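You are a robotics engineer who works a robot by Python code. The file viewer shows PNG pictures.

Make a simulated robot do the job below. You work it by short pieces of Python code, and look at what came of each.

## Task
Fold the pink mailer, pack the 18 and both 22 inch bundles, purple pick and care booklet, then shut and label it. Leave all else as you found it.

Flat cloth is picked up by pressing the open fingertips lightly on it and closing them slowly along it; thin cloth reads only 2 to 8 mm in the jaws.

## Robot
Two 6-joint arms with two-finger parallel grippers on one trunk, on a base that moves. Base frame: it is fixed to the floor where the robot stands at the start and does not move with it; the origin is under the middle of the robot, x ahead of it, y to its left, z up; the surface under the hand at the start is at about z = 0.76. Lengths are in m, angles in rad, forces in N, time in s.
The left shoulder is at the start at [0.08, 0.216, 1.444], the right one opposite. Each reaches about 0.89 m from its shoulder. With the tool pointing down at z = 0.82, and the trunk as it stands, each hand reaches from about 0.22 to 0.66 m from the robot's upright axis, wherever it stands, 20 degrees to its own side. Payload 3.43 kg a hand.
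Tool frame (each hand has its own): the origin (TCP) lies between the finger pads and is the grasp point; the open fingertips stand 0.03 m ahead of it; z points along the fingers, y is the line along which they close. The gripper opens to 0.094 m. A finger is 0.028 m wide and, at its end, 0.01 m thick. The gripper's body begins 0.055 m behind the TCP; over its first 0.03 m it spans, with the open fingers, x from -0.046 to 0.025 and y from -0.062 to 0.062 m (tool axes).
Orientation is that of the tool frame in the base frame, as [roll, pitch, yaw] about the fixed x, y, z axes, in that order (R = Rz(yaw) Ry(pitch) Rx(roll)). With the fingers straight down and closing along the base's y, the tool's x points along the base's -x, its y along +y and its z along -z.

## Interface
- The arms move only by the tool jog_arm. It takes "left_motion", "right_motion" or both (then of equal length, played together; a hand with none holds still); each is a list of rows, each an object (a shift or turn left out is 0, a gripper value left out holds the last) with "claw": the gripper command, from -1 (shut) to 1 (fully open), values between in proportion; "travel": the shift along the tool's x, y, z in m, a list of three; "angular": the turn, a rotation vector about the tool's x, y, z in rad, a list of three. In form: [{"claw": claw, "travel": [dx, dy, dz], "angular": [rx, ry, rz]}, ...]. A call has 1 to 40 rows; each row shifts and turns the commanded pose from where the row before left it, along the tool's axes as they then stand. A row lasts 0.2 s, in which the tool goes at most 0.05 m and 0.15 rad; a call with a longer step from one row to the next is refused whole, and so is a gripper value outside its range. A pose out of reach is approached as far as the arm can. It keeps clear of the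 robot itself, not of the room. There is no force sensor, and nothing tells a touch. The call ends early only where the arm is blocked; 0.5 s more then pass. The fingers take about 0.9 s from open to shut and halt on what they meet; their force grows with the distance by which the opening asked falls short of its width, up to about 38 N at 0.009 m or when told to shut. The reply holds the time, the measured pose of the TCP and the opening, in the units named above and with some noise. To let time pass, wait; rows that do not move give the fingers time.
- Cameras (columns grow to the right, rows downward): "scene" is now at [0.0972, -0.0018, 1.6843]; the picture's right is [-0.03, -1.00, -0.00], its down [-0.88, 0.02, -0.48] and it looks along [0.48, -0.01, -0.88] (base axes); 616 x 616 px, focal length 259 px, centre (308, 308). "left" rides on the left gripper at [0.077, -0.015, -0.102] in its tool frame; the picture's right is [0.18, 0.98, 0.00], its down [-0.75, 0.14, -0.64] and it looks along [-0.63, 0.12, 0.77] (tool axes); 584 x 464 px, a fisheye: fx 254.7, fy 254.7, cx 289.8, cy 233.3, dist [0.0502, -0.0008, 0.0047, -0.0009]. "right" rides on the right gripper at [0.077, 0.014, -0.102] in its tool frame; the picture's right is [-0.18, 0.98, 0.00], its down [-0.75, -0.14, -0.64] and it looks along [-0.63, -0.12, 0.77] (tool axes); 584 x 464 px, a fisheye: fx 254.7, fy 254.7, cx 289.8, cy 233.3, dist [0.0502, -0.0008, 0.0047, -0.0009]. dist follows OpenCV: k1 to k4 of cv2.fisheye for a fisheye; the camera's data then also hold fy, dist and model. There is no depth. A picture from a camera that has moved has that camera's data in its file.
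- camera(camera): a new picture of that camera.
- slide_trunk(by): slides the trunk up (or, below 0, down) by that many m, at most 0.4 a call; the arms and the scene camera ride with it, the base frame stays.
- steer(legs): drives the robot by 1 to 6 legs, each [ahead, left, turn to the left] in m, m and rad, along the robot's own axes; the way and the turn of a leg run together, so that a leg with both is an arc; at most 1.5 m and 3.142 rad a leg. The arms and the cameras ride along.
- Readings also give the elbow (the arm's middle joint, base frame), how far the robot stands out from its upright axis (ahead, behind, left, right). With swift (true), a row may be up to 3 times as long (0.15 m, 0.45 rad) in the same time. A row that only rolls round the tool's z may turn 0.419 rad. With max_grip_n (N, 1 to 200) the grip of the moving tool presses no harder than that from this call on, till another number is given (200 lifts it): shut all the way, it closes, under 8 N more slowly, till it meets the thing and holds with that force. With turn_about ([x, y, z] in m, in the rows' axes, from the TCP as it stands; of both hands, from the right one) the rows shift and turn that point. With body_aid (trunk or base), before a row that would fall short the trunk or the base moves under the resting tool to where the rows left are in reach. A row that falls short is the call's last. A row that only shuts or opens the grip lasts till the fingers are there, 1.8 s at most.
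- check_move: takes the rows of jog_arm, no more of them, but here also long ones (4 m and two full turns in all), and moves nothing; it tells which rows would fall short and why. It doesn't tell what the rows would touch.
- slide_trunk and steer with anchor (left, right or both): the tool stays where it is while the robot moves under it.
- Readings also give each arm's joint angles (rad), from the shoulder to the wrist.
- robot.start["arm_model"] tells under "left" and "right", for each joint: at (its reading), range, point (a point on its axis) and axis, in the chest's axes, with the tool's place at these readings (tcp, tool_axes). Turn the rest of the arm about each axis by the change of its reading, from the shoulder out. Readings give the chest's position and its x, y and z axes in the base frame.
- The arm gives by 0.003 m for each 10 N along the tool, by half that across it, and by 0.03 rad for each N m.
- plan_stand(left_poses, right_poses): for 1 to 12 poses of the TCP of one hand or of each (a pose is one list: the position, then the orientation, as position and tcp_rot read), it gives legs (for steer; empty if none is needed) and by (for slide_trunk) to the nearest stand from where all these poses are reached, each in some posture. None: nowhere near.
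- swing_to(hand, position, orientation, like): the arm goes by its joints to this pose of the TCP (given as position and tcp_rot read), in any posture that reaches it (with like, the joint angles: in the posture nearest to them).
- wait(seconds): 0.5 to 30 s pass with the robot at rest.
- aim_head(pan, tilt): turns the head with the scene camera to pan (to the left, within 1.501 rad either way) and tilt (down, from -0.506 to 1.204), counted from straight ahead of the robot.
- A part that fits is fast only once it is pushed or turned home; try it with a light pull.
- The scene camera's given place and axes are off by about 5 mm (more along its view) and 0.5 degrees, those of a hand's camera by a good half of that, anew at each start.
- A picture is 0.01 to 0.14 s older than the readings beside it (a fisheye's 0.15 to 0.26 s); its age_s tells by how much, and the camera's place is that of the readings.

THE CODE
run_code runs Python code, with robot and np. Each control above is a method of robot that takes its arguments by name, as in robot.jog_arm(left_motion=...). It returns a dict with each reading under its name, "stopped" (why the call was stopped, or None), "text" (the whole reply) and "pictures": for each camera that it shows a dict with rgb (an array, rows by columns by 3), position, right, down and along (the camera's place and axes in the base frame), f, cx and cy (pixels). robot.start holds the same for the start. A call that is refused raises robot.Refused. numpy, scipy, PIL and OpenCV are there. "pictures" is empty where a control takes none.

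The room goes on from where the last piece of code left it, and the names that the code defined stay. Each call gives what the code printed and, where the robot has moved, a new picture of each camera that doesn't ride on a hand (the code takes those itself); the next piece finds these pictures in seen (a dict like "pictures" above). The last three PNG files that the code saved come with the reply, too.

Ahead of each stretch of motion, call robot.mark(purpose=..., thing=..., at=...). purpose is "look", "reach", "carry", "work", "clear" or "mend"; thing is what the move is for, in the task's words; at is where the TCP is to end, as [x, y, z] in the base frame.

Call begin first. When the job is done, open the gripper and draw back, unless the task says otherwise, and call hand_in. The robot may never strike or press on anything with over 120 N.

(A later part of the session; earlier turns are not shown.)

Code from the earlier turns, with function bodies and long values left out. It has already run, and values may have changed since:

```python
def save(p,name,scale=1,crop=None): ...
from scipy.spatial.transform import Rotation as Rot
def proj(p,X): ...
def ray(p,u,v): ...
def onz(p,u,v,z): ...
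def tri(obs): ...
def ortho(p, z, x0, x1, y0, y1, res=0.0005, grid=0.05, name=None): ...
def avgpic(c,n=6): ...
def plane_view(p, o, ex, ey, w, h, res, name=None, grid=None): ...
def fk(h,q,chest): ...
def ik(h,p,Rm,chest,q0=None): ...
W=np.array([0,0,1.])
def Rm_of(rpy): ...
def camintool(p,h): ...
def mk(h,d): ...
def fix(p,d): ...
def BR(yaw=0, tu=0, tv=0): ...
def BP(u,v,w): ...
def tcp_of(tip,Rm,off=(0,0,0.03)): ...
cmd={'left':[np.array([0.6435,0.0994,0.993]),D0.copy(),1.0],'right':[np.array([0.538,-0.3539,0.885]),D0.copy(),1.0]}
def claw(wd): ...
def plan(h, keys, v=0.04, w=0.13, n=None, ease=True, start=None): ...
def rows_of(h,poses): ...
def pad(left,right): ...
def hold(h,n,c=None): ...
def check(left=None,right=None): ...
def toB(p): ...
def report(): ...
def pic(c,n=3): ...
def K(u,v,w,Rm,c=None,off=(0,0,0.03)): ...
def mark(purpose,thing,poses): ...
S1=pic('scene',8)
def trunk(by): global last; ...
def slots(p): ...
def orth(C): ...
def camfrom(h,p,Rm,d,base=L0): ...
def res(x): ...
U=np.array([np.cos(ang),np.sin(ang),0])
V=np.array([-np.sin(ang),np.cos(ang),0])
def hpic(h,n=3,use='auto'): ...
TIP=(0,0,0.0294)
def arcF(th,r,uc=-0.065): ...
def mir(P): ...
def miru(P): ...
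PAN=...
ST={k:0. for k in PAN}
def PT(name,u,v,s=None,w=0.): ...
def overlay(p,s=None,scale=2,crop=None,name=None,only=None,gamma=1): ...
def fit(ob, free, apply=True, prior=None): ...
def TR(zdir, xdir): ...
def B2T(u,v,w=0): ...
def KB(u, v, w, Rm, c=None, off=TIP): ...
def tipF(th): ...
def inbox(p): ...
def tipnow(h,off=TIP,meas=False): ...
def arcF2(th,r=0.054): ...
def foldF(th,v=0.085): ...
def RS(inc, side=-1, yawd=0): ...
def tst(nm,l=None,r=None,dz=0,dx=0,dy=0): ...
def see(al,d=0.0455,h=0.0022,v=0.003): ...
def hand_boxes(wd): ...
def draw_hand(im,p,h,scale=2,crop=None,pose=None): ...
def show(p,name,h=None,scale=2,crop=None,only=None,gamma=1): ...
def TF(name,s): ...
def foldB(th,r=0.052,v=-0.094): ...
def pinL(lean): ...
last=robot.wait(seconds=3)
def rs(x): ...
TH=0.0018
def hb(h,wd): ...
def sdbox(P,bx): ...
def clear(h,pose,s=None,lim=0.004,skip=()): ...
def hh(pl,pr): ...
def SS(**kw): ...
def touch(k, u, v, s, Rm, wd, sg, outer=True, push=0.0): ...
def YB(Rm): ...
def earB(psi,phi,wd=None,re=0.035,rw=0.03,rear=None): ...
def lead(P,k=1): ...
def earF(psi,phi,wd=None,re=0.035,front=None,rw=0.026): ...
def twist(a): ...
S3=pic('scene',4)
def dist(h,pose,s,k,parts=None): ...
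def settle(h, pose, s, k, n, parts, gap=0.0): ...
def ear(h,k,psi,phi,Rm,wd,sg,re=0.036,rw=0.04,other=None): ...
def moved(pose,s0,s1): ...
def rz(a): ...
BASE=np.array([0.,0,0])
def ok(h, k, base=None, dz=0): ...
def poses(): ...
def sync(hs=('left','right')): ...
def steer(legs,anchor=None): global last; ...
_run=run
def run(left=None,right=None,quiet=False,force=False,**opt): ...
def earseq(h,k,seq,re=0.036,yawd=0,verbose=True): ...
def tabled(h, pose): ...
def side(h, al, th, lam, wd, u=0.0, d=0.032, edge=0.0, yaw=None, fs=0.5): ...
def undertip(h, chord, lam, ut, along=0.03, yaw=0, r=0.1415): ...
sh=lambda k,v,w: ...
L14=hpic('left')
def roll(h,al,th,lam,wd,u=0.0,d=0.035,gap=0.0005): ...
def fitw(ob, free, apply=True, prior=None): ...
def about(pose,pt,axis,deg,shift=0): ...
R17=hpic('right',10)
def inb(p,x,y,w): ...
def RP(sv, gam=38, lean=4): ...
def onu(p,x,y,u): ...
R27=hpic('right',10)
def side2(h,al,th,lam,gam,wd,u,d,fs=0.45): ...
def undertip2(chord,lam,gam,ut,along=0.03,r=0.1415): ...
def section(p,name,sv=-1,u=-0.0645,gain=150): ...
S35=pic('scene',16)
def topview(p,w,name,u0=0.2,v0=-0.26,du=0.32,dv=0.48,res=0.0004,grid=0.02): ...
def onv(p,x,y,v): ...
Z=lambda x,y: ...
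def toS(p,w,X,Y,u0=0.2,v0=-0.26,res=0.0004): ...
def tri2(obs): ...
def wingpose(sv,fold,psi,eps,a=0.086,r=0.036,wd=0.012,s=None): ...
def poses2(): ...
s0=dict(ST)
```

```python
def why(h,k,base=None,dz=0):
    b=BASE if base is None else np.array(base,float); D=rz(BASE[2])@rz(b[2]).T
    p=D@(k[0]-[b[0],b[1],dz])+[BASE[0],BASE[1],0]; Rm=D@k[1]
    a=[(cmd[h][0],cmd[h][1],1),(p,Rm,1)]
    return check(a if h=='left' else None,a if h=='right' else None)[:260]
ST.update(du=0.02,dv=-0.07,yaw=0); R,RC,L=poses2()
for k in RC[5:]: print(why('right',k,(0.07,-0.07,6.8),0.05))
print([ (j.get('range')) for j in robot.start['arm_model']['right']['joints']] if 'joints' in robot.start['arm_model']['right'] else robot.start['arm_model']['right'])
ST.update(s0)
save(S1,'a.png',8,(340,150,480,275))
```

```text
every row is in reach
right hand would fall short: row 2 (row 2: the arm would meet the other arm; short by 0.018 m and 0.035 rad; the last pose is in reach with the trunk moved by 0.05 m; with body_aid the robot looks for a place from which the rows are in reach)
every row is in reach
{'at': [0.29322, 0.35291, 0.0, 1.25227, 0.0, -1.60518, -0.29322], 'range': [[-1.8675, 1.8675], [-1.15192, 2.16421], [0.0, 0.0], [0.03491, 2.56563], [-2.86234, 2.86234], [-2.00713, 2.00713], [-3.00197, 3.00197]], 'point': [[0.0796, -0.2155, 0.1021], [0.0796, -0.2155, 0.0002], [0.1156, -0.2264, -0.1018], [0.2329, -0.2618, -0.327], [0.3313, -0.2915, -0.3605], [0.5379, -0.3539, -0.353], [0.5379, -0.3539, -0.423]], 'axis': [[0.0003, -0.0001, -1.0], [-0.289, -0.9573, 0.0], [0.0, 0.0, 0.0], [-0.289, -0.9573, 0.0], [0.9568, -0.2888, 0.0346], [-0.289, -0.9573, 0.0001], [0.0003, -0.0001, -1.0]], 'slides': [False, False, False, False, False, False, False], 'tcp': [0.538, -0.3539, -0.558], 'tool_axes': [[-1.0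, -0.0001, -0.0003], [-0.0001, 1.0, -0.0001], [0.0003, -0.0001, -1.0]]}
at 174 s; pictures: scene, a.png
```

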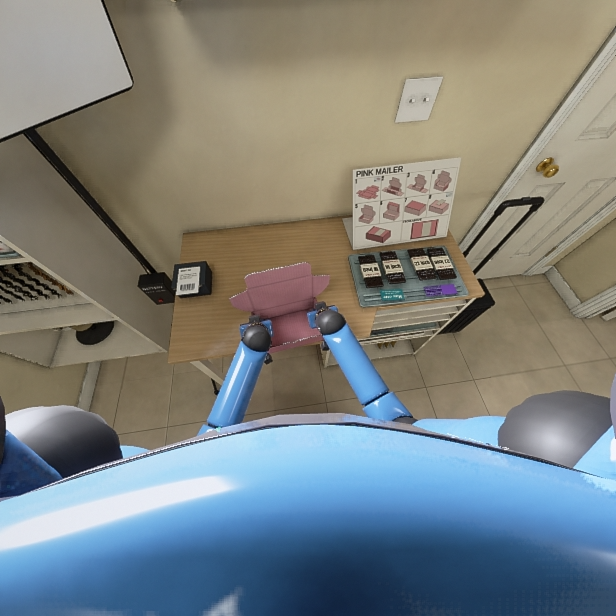

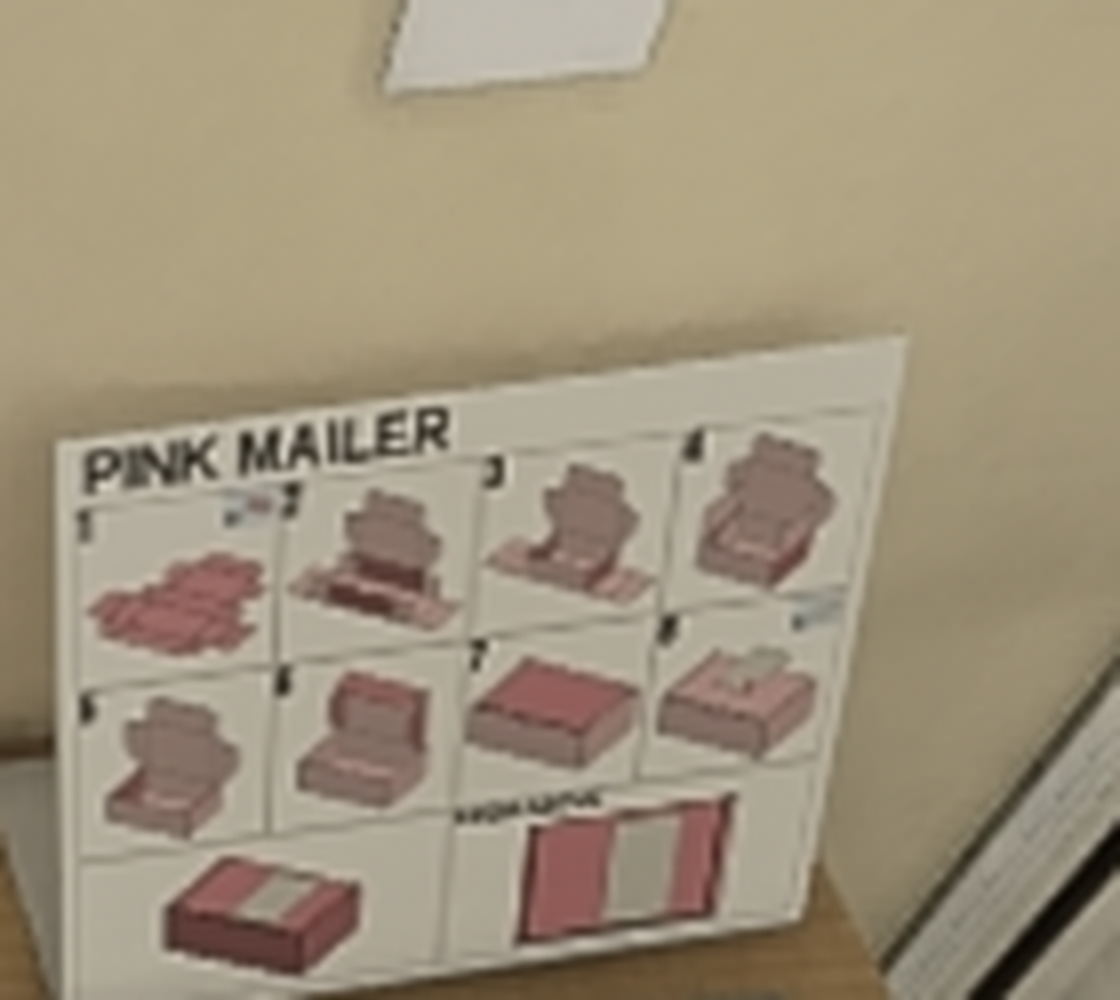

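```python
import inspect
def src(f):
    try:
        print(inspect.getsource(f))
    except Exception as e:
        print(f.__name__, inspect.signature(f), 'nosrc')
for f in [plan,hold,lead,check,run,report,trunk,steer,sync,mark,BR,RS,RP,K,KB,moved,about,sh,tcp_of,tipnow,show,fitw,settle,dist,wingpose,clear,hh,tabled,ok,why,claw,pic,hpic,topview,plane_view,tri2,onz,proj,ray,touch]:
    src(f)
print(ST); print(list(PAN.keys())); print(TIP)
p=pic('scene','c0')
```

```text
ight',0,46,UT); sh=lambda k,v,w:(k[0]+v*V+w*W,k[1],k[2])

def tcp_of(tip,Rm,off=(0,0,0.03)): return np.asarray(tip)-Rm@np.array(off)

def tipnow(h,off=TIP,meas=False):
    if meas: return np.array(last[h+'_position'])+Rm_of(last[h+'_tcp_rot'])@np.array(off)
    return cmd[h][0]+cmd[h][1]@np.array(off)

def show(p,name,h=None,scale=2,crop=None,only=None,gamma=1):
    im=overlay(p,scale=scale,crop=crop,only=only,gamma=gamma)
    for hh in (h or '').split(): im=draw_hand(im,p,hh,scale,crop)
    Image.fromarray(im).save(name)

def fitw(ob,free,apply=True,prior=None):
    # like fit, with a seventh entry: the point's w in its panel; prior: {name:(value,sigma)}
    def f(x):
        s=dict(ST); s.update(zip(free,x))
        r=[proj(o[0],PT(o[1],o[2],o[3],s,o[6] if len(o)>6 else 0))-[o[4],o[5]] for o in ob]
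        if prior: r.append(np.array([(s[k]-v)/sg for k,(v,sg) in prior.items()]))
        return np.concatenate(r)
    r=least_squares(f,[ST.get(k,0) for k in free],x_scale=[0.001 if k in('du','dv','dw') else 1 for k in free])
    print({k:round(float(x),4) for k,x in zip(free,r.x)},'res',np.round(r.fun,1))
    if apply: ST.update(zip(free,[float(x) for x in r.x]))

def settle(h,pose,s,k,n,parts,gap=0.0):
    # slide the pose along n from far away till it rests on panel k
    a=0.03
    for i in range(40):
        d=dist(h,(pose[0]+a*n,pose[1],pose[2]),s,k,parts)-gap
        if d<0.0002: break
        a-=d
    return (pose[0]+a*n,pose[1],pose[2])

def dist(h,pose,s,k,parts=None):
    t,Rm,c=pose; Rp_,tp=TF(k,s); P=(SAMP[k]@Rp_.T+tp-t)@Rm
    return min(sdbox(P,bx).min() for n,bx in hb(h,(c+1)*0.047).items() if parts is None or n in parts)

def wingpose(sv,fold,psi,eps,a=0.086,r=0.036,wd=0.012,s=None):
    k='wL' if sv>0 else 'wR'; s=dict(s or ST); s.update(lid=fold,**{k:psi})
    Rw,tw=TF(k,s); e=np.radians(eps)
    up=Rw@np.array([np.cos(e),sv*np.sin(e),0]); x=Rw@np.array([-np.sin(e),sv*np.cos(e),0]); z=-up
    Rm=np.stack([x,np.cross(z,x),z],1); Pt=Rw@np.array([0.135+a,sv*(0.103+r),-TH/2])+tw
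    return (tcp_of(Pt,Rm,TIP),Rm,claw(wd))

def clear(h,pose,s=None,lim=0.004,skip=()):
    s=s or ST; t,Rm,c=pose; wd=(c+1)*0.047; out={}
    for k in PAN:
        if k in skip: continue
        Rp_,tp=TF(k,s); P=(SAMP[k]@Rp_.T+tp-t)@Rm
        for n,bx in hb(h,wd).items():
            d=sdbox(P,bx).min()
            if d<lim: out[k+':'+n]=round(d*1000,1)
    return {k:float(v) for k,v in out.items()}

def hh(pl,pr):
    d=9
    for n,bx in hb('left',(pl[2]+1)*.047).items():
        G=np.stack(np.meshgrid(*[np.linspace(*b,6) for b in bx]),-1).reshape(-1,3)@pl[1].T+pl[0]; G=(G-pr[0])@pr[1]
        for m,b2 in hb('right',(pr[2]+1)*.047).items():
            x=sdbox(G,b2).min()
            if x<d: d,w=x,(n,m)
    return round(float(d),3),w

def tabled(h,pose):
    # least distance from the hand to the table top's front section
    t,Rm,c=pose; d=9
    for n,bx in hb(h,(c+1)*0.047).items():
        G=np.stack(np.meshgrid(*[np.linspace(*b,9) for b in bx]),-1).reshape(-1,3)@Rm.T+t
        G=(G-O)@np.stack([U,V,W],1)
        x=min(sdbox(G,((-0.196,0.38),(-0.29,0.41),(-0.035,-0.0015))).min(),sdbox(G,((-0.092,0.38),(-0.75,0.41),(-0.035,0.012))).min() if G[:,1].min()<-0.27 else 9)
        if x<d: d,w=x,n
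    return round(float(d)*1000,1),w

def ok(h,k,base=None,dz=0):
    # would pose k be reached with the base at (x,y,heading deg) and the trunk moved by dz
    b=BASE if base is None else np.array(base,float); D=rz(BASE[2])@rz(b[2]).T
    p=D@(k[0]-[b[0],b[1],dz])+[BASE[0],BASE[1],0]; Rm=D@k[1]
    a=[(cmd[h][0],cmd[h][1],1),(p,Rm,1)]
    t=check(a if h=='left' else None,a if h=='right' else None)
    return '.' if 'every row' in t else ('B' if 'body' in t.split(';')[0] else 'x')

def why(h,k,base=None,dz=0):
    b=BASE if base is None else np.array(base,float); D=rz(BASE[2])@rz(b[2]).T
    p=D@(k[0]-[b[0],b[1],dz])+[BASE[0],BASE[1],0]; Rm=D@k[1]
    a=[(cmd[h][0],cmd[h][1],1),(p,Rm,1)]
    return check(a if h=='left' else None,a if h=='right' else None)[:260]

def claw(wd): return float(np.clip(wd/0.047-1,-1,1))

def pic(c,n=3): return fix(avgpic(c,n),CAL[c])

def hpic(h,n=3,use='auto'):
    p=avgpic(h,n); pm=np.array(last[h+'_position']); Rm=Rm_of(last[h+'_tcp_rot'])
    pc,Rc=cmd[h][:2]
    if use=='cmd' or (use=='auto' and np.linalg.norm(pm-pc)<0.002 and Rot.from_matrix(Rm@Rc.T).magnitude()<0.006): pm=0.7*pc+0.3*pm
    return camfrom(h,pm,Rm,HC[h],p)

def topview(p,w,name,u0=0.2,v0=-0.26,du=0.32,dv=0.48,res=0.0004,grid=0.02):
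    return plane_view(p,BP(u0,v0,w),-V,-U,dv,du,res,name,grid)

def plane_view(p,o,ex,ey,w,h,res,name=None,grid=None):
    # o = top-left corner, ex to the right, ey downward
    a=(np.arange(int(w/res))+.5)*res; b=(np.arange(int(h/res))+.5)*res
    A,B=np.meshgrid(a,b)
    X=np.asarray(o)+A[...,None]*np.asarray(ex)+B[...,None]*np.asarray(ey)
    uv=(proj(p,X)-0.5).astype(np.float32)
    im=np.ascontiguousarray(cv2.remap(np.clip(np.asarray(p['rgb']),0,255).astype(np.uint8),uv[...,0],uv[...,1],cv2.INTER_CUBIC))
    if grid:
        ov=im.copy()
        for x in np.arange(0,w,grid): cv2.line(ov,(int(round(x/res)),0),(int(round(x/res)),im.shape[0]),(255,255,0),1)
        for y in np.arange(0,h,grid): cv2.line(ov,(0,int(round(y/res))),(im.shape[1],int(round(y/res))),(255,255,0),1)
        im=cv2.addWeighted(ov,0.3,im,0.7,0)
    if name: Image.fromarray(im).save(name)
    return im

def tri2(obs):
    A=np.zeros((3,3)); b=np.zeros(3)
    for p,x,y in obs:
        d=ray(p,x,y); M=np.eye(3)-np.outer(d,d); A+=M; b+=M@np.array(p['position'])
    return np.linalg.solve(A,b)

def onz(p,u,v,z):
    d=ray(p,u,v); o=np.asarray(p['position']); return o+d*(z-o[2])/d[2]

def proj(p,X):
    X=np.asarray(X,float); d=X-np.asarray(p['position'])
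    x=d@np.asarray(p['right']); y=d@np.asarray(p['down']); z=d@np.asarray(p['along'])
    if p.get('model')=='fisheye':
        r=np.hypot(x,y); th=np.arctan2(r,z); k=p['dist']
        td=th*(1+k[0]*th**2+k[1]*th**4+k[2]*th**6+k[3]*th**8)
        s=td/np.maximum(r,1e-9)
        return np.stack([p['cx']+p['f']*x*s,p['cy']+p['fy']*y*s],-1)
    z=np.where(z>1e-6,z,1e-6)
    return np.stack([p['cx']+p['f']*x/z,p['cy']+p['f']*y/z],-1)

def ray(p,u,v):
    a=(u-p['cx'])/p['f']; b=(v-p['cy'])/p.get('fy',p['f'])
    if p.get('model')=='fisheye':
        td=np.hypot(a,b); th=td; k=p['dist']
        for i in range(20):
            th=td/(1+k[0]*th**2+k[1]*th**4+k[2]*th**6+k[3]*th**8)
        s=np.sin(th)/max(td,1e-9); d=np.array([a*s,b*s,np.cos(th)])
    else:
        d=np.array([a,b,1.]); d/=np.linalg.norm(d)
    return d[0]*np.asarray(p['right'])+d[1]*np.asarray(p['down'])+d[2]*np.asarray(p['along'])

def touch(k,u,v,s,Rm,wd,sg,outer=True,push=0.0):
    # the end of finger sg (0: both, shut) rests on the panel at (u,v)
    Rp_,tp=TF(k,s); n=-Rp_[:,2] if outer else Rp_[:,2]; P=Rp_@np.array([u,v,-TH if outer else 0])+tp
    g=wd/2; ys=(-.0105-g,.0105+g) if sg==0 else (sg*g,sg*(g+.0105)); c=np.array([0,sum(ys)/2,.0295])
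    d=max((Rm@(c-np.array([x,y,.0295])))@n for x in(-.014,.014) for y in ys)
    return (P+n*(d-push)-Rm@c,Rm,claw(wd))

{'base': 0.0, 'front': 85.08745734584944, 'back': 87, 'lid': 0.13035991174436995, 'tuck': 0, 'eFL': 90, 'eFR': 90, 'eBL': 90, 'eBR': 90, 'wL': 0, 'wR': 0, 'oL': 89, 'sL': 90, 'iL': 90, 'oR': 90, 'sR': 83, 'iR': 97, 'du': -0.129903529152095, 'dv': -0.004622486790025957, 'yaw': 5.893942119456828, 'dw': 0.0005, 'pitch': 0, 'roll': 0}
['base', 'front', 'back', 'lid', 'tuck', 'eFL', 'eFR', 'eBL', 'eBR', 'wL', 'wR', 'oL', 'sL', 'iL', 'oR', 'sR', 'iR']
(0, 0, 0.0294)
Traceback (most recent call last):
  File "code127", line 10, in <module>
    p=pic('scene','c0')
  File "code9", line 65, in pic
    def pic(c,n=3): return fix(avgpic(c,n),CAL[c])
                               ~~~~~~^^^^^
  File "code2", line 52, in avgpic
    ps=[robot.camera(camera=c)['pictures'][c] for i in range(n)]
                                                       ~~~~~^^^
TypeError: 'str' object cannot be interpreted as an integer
at 174 s; pictures: none, as the robot has not moved
```

```python
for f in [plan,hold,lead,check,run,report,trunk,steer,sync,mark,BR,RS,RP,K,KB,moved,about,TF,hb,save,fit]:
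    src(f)
print(PAN)
p=pic('scene',3); save(p,'s0.png') if False else None
show(p,'s0.png','left right',scale=2)
print(cmd, BASE)
```

```text
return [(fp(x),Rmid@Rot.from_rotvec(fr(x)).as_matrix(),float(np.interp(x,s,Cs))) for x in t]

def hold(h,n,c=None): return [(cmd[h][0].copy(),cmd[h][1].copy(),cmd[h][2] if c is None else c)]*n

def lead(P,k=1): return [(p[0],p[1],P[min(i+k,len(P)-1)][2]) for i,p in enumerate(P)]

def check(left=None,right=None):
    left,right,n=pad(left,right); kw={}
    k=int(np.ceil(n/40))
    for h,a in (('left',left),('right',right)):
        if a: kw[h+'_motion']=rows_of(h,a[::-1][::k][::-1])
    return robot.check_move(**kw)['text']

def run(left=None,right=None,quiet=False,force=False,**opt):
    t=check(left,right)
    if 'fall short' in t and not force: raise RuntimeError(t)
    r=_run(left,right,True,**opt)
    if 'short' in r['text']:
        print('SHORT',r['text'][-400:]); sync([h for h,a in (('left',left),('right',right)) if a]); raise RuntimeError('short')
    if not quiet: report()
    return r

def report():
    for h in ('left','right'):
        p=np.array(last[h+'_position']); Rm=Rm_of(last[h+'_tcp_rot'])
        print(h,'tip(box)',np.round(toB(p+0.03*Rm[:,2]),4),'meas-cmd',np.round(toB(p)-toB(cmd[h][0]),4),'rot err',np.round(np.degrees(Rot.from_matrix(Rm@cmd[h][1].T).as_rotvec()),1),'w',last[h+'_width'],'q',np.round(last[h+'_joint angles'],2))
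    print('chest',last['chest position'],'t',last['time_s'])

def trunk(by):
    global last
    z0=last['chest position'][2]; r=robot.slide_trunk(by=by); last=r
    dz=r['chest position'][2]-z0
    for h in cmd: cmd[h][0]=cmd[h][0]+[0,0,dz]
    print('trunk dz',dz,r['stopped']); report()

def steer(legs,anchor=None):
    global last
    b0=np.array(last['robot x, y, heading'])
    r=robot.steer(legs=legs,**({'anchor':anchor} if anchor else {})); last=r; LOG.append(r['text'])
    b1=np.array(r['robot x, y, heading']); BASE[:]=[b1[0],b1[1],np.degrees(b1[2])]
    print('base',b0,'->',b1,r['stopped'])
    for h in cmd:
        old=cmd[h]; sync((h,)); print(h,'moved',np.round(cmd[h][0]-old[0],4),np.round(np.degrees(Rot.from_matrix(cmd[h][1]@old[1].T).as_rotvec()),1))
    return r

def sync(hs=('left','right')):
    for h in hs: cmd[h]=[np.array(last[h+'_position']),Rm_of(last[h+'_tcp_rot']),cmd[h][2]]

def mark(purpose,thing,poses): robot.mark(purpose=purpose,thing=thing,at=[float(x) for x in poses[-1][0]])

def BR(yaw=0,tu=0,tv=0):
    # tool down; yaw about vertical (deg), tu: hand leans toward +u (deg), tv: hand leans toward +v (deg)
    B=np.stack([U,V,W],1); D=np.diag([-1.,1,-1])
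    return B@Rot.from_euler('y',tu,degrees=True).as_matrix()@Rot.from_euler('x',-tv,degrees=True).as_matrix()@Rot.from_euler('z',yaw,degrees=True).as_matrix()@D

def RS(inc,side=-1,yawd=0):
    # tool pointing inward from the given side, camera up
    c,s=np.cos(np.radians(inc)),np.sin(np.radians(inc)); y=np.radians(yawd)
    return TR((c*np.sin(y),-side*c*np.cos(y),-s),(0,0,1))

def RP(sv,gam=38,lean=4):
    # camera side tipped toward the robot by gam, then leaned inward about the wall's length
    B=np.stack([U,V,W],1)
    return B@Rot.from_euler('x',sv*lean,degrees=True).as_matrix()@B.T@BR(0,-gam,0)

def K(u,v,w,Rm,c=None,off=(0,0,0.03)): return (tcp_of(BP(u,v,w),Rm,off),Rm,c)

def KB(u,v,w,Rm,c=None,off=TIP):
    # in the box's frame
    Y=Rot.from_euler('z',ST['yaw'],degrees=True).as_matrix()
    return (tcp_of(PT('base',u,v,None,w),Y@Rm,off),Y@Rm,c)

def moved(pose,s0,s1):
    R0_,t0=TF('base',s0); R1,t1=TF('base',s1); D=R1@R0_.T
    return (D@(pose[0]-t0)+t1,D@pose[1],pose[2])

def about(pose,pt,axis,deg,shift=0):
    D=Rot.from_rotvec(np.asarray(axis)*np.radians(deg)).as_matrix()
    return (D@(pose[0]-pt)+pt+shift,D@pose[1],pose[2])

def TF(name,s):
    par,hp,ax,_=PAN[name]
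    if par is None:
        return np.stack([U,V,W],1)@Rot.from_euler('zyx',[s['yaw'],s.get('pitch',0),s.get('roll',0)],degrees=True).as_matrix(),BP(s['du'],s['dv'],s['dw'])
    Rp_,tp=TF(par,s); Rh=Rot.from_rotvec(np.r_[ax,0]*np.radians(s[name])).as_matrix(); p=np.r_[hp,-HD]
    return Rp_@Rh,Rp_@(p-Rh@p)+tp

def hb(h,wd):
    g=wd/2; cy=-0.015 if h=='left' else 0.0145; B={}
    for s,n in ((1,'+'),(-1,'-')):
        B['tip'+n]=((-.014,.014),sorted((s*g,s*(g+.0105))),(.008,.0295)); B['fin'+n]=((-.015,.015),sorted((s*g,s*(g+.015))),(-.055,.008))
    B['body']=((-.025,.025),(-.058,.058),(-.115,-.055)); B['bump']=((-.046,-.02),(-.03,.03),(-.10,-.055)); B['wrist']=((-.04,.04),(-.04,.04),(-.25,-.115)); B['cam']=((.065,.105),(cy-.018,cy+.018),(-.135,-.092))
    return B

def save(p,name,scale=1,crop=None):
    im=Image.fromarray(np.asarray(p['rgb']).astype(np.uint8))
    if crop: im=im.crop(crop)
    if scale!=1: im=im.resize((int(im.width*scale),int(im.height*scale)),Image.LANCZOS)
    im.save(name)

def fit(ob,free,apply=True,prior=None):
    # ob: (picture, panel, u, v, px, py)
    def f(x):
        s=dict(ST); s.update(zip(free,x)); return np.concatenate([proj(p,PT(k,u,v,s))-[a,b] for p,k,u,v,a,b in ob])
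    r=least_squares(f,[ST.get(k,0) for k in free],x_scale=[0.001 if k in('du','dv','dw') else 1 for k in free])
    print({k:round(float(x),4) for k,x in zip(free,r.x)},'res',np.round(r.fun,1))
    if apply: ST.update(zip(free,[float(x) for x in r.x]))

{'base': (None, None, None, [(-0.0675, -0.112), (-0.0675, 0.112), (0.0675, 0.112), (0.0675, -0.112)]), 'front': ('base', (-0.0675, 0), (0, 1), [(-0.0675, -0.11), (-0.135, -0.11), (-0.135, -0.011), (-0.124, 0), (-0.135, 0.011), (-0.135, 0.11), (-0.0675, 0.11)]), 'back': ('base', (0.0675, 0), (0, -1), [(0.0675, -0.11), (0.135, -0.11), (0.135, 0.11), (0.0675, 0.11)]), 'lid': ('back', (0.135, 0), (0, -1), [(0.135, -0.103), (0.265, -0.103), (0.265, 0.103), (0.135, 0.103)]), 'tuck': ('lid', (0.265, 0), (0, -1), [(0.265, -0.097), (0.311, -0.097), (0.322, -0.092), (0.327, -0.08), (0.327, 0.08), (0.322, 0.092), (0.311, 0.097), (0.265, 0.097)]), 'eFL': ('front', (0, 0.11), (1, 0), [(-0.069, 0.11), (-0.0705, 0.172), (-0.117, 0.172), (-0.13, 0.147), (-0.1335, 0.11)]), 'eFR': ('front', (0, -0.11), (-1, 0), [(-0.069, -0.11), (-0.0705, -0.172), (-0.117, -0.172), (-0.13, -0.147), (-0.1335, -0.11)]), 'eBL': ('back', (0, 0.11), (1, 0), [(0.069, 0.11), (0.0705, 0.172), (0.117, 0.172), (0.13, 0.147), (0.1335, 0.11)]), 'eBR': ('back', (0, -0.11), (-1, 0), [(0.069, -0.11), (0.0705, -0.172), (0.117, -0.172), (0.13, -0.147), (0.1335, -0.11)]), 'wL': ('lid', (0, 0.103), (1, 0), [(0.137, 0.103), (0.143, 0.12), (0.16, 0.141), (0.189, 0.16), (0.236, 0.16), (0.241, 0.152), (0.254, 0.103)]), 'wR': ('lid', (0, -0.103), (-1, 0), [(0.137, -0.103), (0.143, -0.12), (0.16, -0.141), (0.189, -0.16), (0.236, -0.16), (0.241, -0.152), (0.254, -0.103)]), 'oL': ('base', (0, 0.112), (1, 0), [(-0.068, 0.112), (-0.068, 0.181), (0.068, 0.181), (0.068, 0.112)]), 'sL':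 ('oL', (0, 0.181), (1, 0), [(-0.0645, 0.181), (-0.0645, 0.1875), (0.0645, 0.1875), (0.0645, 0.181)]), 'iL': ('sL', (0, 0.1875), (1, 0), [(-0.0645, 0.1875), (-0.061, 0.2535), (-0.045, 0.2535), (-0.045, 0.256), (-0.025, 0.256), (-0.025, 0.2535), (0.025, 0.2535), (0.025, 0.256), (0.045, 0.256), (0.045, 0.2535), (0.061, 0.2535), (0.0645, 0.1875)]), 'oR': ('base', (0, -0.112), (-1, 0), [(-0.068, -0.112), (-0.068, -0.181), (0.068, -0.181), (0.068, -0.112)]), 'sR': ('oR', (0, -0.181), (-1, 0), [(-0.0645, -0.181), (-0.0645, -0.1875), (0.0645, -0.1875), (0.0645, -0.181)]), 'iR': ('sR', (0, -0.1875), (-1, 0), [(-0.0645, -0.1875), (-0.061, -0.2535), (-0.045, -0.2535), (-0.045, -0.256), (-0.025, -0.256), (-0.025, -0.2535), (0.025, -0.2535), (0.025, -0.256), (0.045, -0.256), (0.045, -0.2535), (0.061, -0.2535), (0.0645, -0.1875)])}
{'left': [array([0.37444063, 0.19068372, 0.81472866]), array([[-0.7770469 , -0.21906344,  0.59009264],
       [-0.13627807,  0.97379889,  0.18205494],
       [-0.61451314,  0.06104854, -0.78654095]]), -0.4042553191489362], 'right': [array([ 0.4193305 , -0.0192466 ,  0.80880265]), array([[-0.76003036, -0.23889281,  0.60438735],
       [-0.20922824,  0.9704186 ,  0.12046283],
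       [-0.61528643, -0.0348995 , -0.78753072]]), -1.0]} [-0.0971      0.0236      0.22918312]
at 174 s; pictures: s0.png
```

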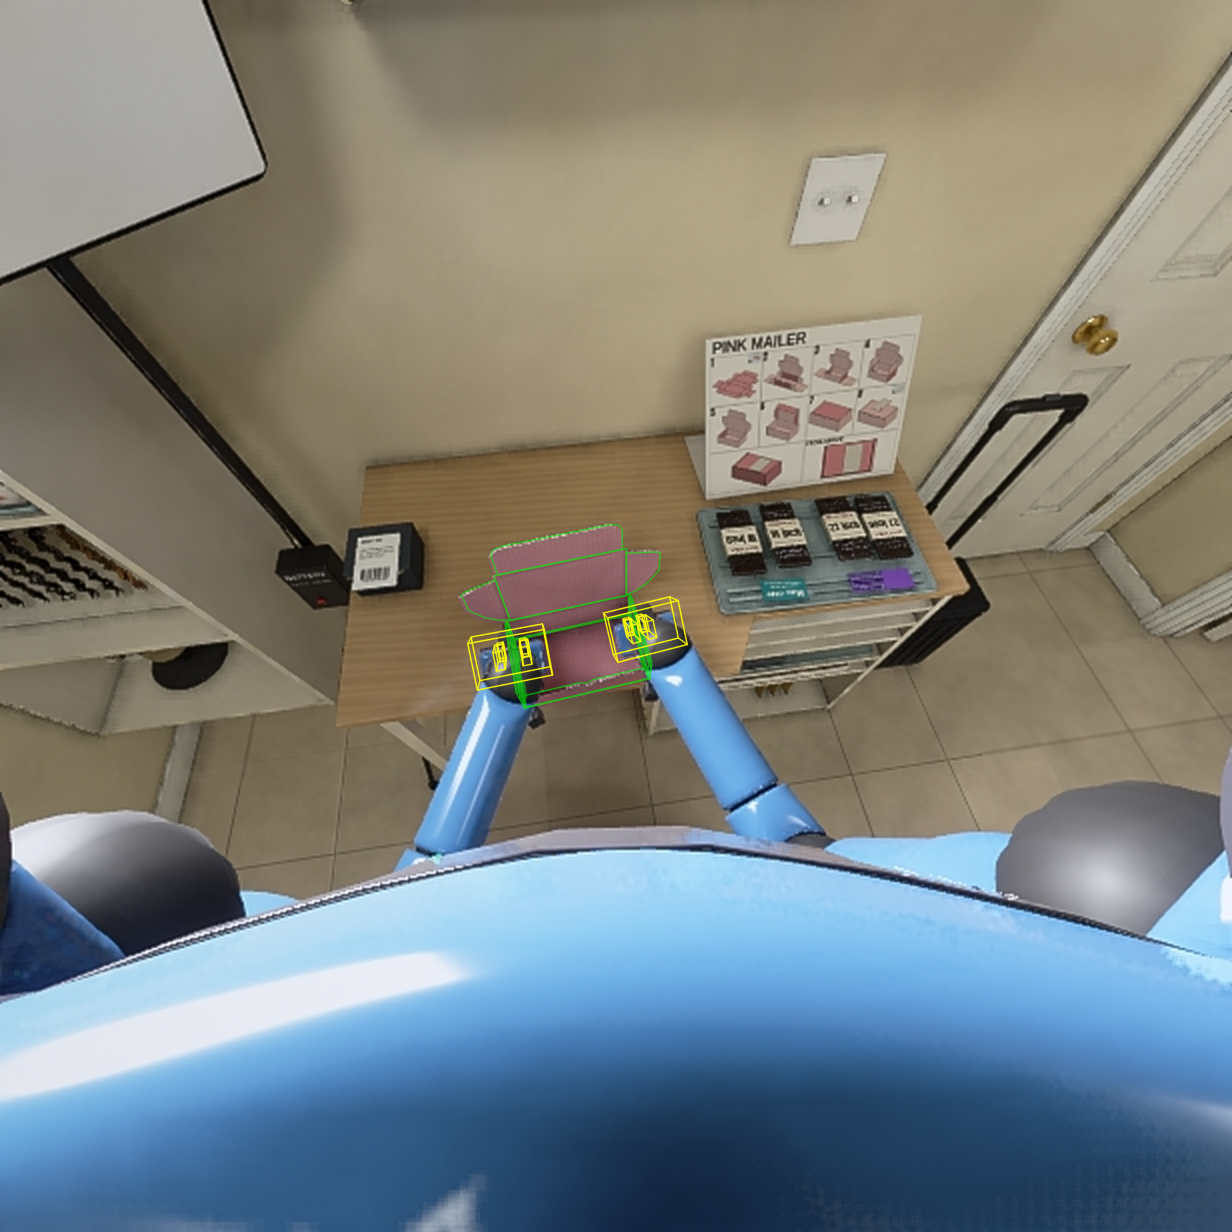

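```python
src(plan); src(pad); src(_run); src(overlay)
p=pic('scene',8)
save(p,'a.png',8,(345,150,470,255))
save(p,'b.png',10,(160,245,230,310))
save(p,'c.png',8,(340,235,480,315))
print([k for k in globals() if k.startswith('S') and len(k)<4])
```

```text
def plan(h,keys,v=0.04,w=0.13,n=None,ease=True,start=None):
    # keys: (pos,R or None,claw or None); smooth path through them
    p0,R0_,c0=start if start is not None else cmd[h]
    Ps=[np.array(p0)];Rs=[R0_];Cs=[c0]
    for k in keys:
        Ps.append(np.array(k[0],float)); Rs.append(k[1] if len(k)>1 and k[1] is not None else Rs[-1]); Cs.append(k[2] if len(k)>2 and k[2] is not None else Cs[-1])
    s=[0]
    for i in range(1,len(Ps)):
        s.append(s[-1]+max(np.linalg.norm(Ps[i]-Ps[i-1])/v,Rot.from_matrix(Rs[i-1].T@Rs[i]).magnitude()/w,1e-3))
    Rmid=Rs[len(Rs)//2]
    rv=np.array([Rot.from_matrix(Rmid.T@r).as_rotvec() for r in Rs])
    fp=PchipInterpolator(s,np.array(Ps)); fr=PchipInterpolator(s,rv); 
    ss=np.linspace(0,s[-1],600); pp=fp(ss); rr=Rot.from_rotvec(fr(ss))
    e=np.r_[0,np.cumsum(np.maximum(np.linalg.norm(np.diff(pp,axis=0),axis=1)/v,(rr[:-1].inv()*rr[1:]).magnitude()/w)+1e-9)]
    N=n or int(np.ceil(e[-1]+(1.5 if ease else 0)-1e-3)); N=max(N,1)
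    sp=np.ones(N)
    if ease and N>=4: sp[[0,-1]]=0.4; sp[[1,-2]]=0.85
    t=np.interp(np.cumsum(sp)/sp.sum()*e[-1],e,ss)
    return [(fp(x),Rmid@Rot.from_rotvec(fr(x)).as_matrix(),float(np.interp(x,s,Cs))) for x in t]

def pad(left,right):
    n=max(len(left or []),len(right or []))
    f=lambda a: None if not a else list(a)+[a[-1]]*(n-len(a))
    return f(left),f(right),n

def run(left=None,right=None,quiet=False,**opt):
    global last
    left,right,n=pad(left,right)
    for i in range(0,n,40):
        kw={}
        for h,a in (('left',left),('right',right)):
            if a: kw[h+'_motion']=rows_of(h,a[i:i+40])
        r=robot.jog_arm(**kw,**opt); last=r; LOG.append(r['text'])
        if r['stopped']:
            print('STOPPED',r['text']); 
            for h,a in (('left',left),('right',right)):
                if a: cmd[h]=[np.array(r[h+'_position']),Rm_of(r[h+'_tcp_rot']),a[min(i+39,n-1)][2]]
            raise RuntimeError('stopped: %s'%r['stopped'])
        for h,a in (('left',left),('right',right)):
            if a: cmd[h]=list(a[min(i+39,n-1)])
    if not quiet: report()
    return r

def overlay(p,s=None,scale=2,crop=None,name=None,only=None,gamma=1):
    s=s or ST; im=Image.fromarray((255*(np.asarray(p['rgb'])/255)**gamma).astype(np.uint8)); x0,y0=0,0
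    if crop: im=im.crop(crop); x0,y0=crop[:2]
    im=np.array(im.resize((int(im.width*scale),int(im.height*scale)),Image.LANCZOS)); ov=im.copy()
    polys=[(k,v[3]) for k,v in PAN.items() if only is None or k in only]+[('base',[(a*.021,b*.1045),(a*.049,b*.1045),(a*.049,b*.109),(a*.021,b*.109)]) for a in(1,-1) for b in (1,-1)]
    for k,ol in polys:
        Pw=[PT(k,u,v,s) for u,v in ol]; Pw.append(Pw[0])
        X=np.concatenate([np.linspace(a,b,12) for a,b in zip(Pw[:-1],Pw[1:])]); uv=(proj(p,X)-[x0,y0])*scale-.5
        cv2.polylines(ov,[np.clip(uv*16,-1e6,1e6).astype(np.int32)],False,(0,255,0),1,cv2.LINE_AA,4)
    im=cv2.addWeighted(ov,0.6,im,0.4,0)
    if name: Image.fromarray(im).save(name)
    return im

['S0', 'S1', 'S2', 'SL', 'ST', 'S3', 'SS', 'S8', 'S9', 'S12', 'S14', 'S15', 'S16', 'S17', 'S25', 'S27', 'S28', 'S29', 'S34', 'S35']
at 174 s; pictures: a.png, b.png, c.png
```

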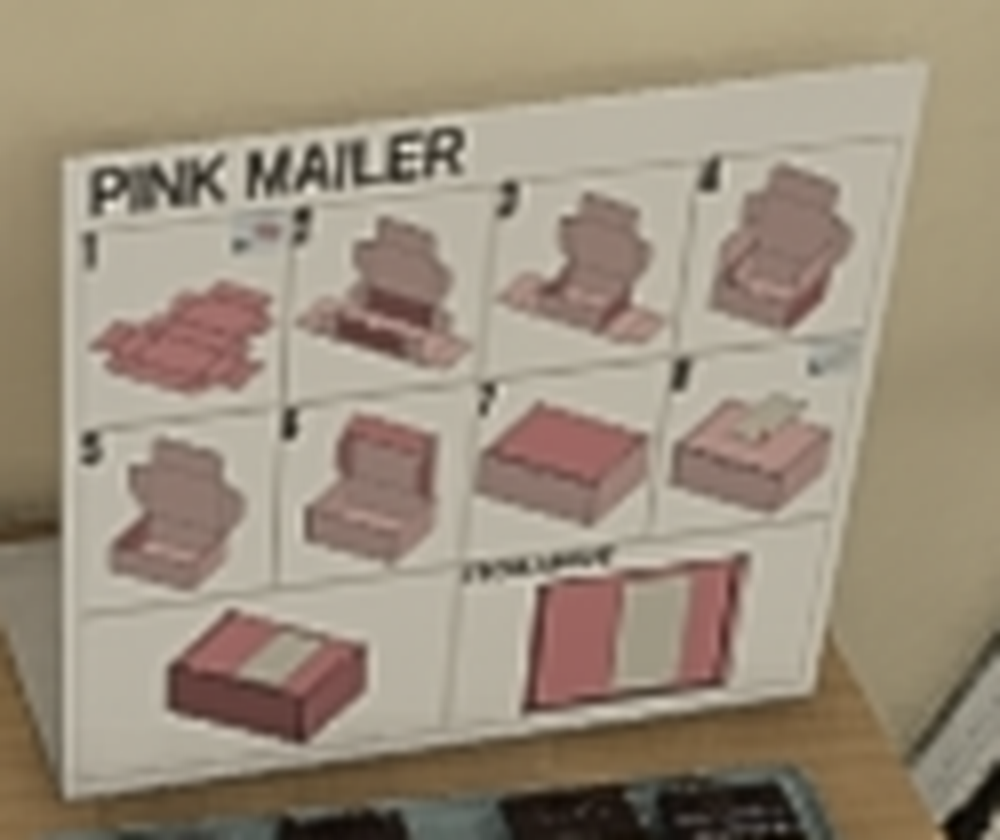

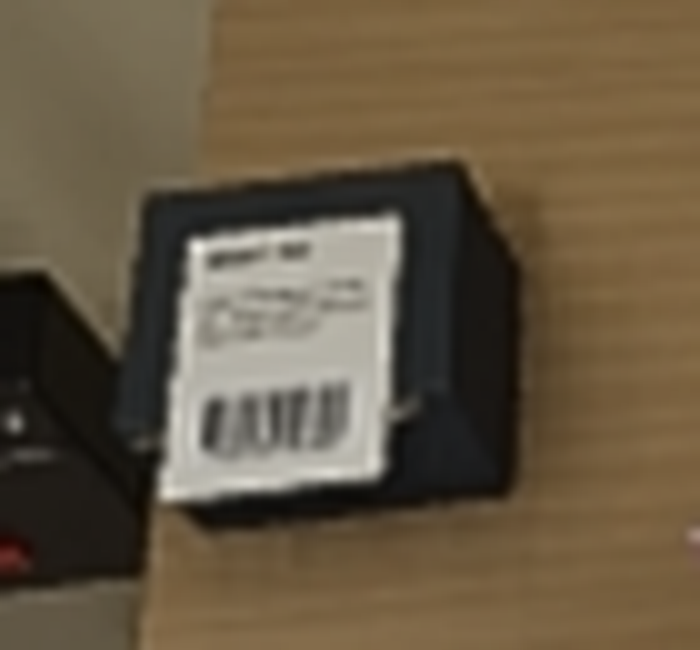

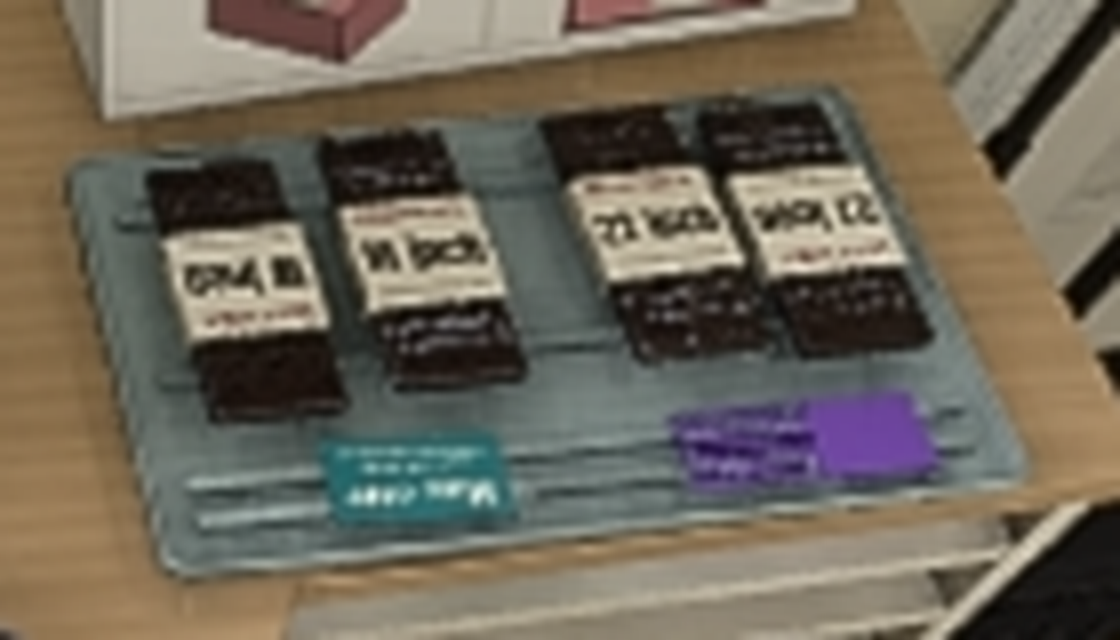

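```python
R0pose=(cmd['right'][0].copy(),cmd['right'][1].copy())
Rb,tb=TF('base',ST); GR=(R0pose[1].T@Rb,R0pose[1].T@(tb-R0pose[0]))   # box in the right tool's frame
D=rz(6.6); endp=D@(cmd['right'][0]-[BASE[0],BASE[1],0])+[0.07,-0.07,0]
robot.mark(purpose='carry',thing='pink mailer',at=[float(x) for x in endp])
r=steer([[0.164,-0.098,float(np.radians(6.6))]])
print(r['text'])
Rn=cmd['right'][1]@GR[0]; tn=cmd['right'][1]@GR[1]+cmd['right'][0]
e=Rot.from_matrix(np.stack([U,V,W],1).T@Rn).as_euler('zyx',degrees=True); print(toB(tn),e)
ST.update(du=float(toB(tn)[0]),dv=float(toB(tn)[1]),yaw=float(e[0]))
p=pic('scene',4); S40=p
show(p,'s0.png','left right',scale=4,crop=(150,220,450,420))
pl=hpic('left'); pr=hpic('right'); show(pl,'l.png',scale=1.6); show(pr,'r.png',scale=1.6)
```

```text
base [-0.098   0.0218  0.003 ] -> [ 0.0715 -0.0666  0.118 ] None
left moved [ 0.1442 -0.0353 -0.0004] [-0.1  0.   6.4]
right moved [ 1.691e-01 -2.790e-02  1.000e-04] [0.6 0.3 6.4]
time_s: 176.3
left_position: [0.5186, 0.1554, 0.8143]
left_tcp_rot: [3.066, 0.661, -2.855]
left_width: 0.0283
left_joint angles: [-0.304, -0.197, 0.0, 1.791, -0.41, -1.056, 0.606]
left_elbow: [0.0896, 0.1638, 1.0058]
right_position: [0.5884, -0.0471, 0.8089]
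right_tcp_rot: [-3.112, 0.661, -2.771]
right_width: 0.0134
right_joint angles: [-0.44, -0.023, 0.0, 1.597, -0.175, -0.934, 0.251]
right_elbow: [0.1988, -0.2577, 1.0073]
trunk travel left (down, up): [-0.7, 0.14]
robot x, y, heading: [0.0715, -0.0666, 0.118]
stands out: [0.549, 0.408, 0.357, 0.347]
chest position: [0.0697, -0.0657, 1.3688]
chest axes: [[0.9933, 0.1154, 0.0009], [-0.1154, 0.9933, -0.0004], [-0.0009, 0.0003, 1.0]]
head pan, tilt: [-0.026, 1.072]
[ 0.02303943 -0.05510803  0.00185734] [12.25166471  0.26554494  0.61689994]
at 176 s; pictures: scene, s0.png, l.png, r.png
```

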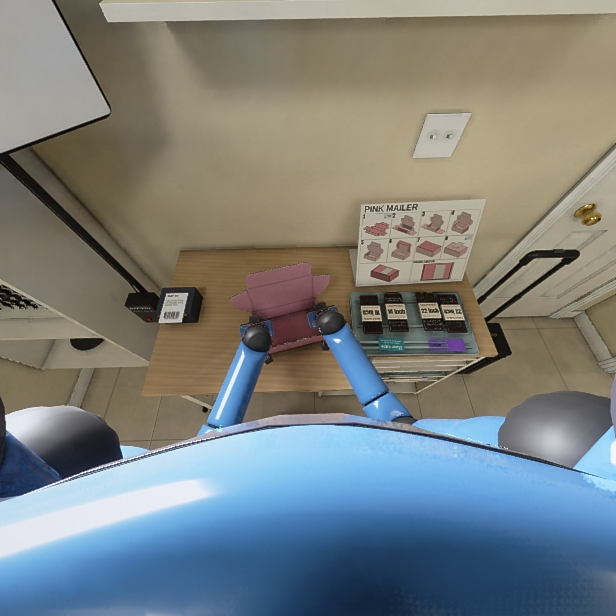

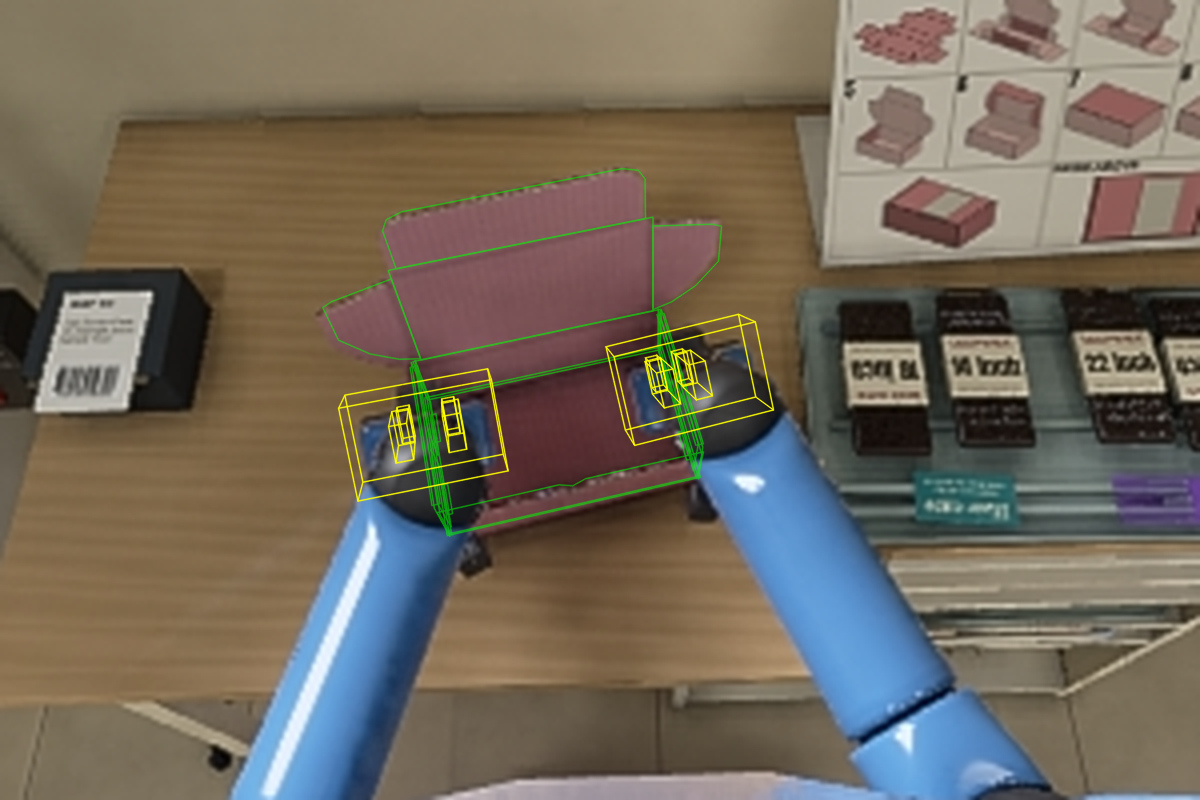

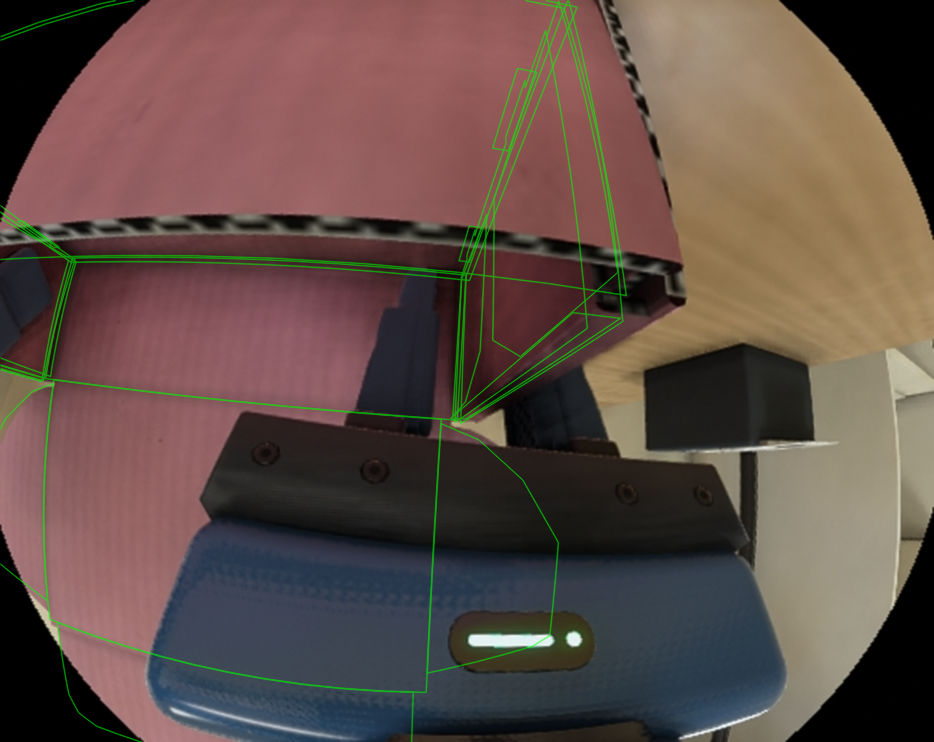

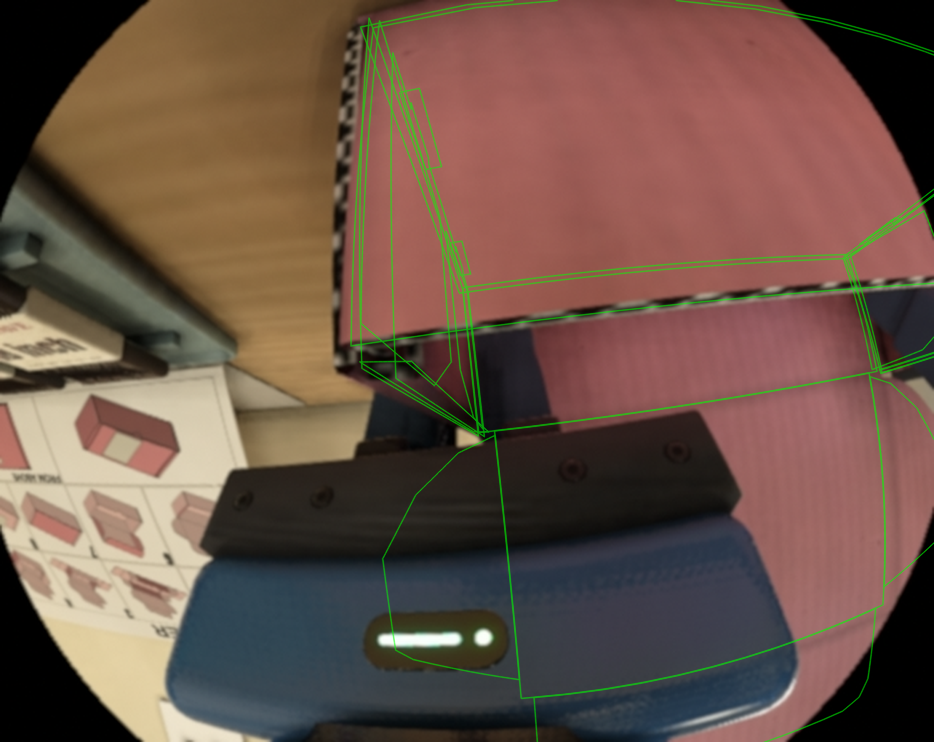

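```python
def syncavg(hs=('left','right'),n=10,apply=True):
    global last
    rs=[robot.camera(camera='left') for i in range(n)]
    if 'left_position' not in rs[0]: print(rs[0].keys()); return
    b=np.mean([r['robot x, y, heading'] for r in rs],0); BASE[:]=[b[0],b[1],np.degrees(b[2])]
    for h in hs:
        pm=np.mean([r[h+'_position'] for r in rs],0); Rm=Rot.from_matrix([Rm_of(r[h+'_tcp_rot']) for r in rs]).mean().as_matrix()
        print(h,'meas-cmd',np.round(toB(pm)-toB(cmd[h][0]),4),np.round(np.degrees(Rot.from_matrix(Rm@cmd[h][1].T).as_rotvec()),2),'sd',np.round(np.std([r[h+'_position'] for r in rs],0),4))
        if apply: cmd[h]=[pm,Rm,cmd[h][2]]
syncavg(); print(BASE)
p=pic('scene',8); S40=p
plane_view(p,BP(0.2,-0.26,0.024),-V,-U,0.48,0.32,0.0004,'a.png',0.02)
plane_view(S35,BP(0.2,-0.26,0.024),-V,-U,0.48,0.32,0.0004,'b.png',0.02)
save(p,'c.png',8,(345,190,495,295))
```

```text
dict_keys(['stopped', 'text', 'taken', 'pictures'])
[ 0.0715     -0.0666      6.76090198]
at 176 s; pictures: a.png, b.png, c.png
```

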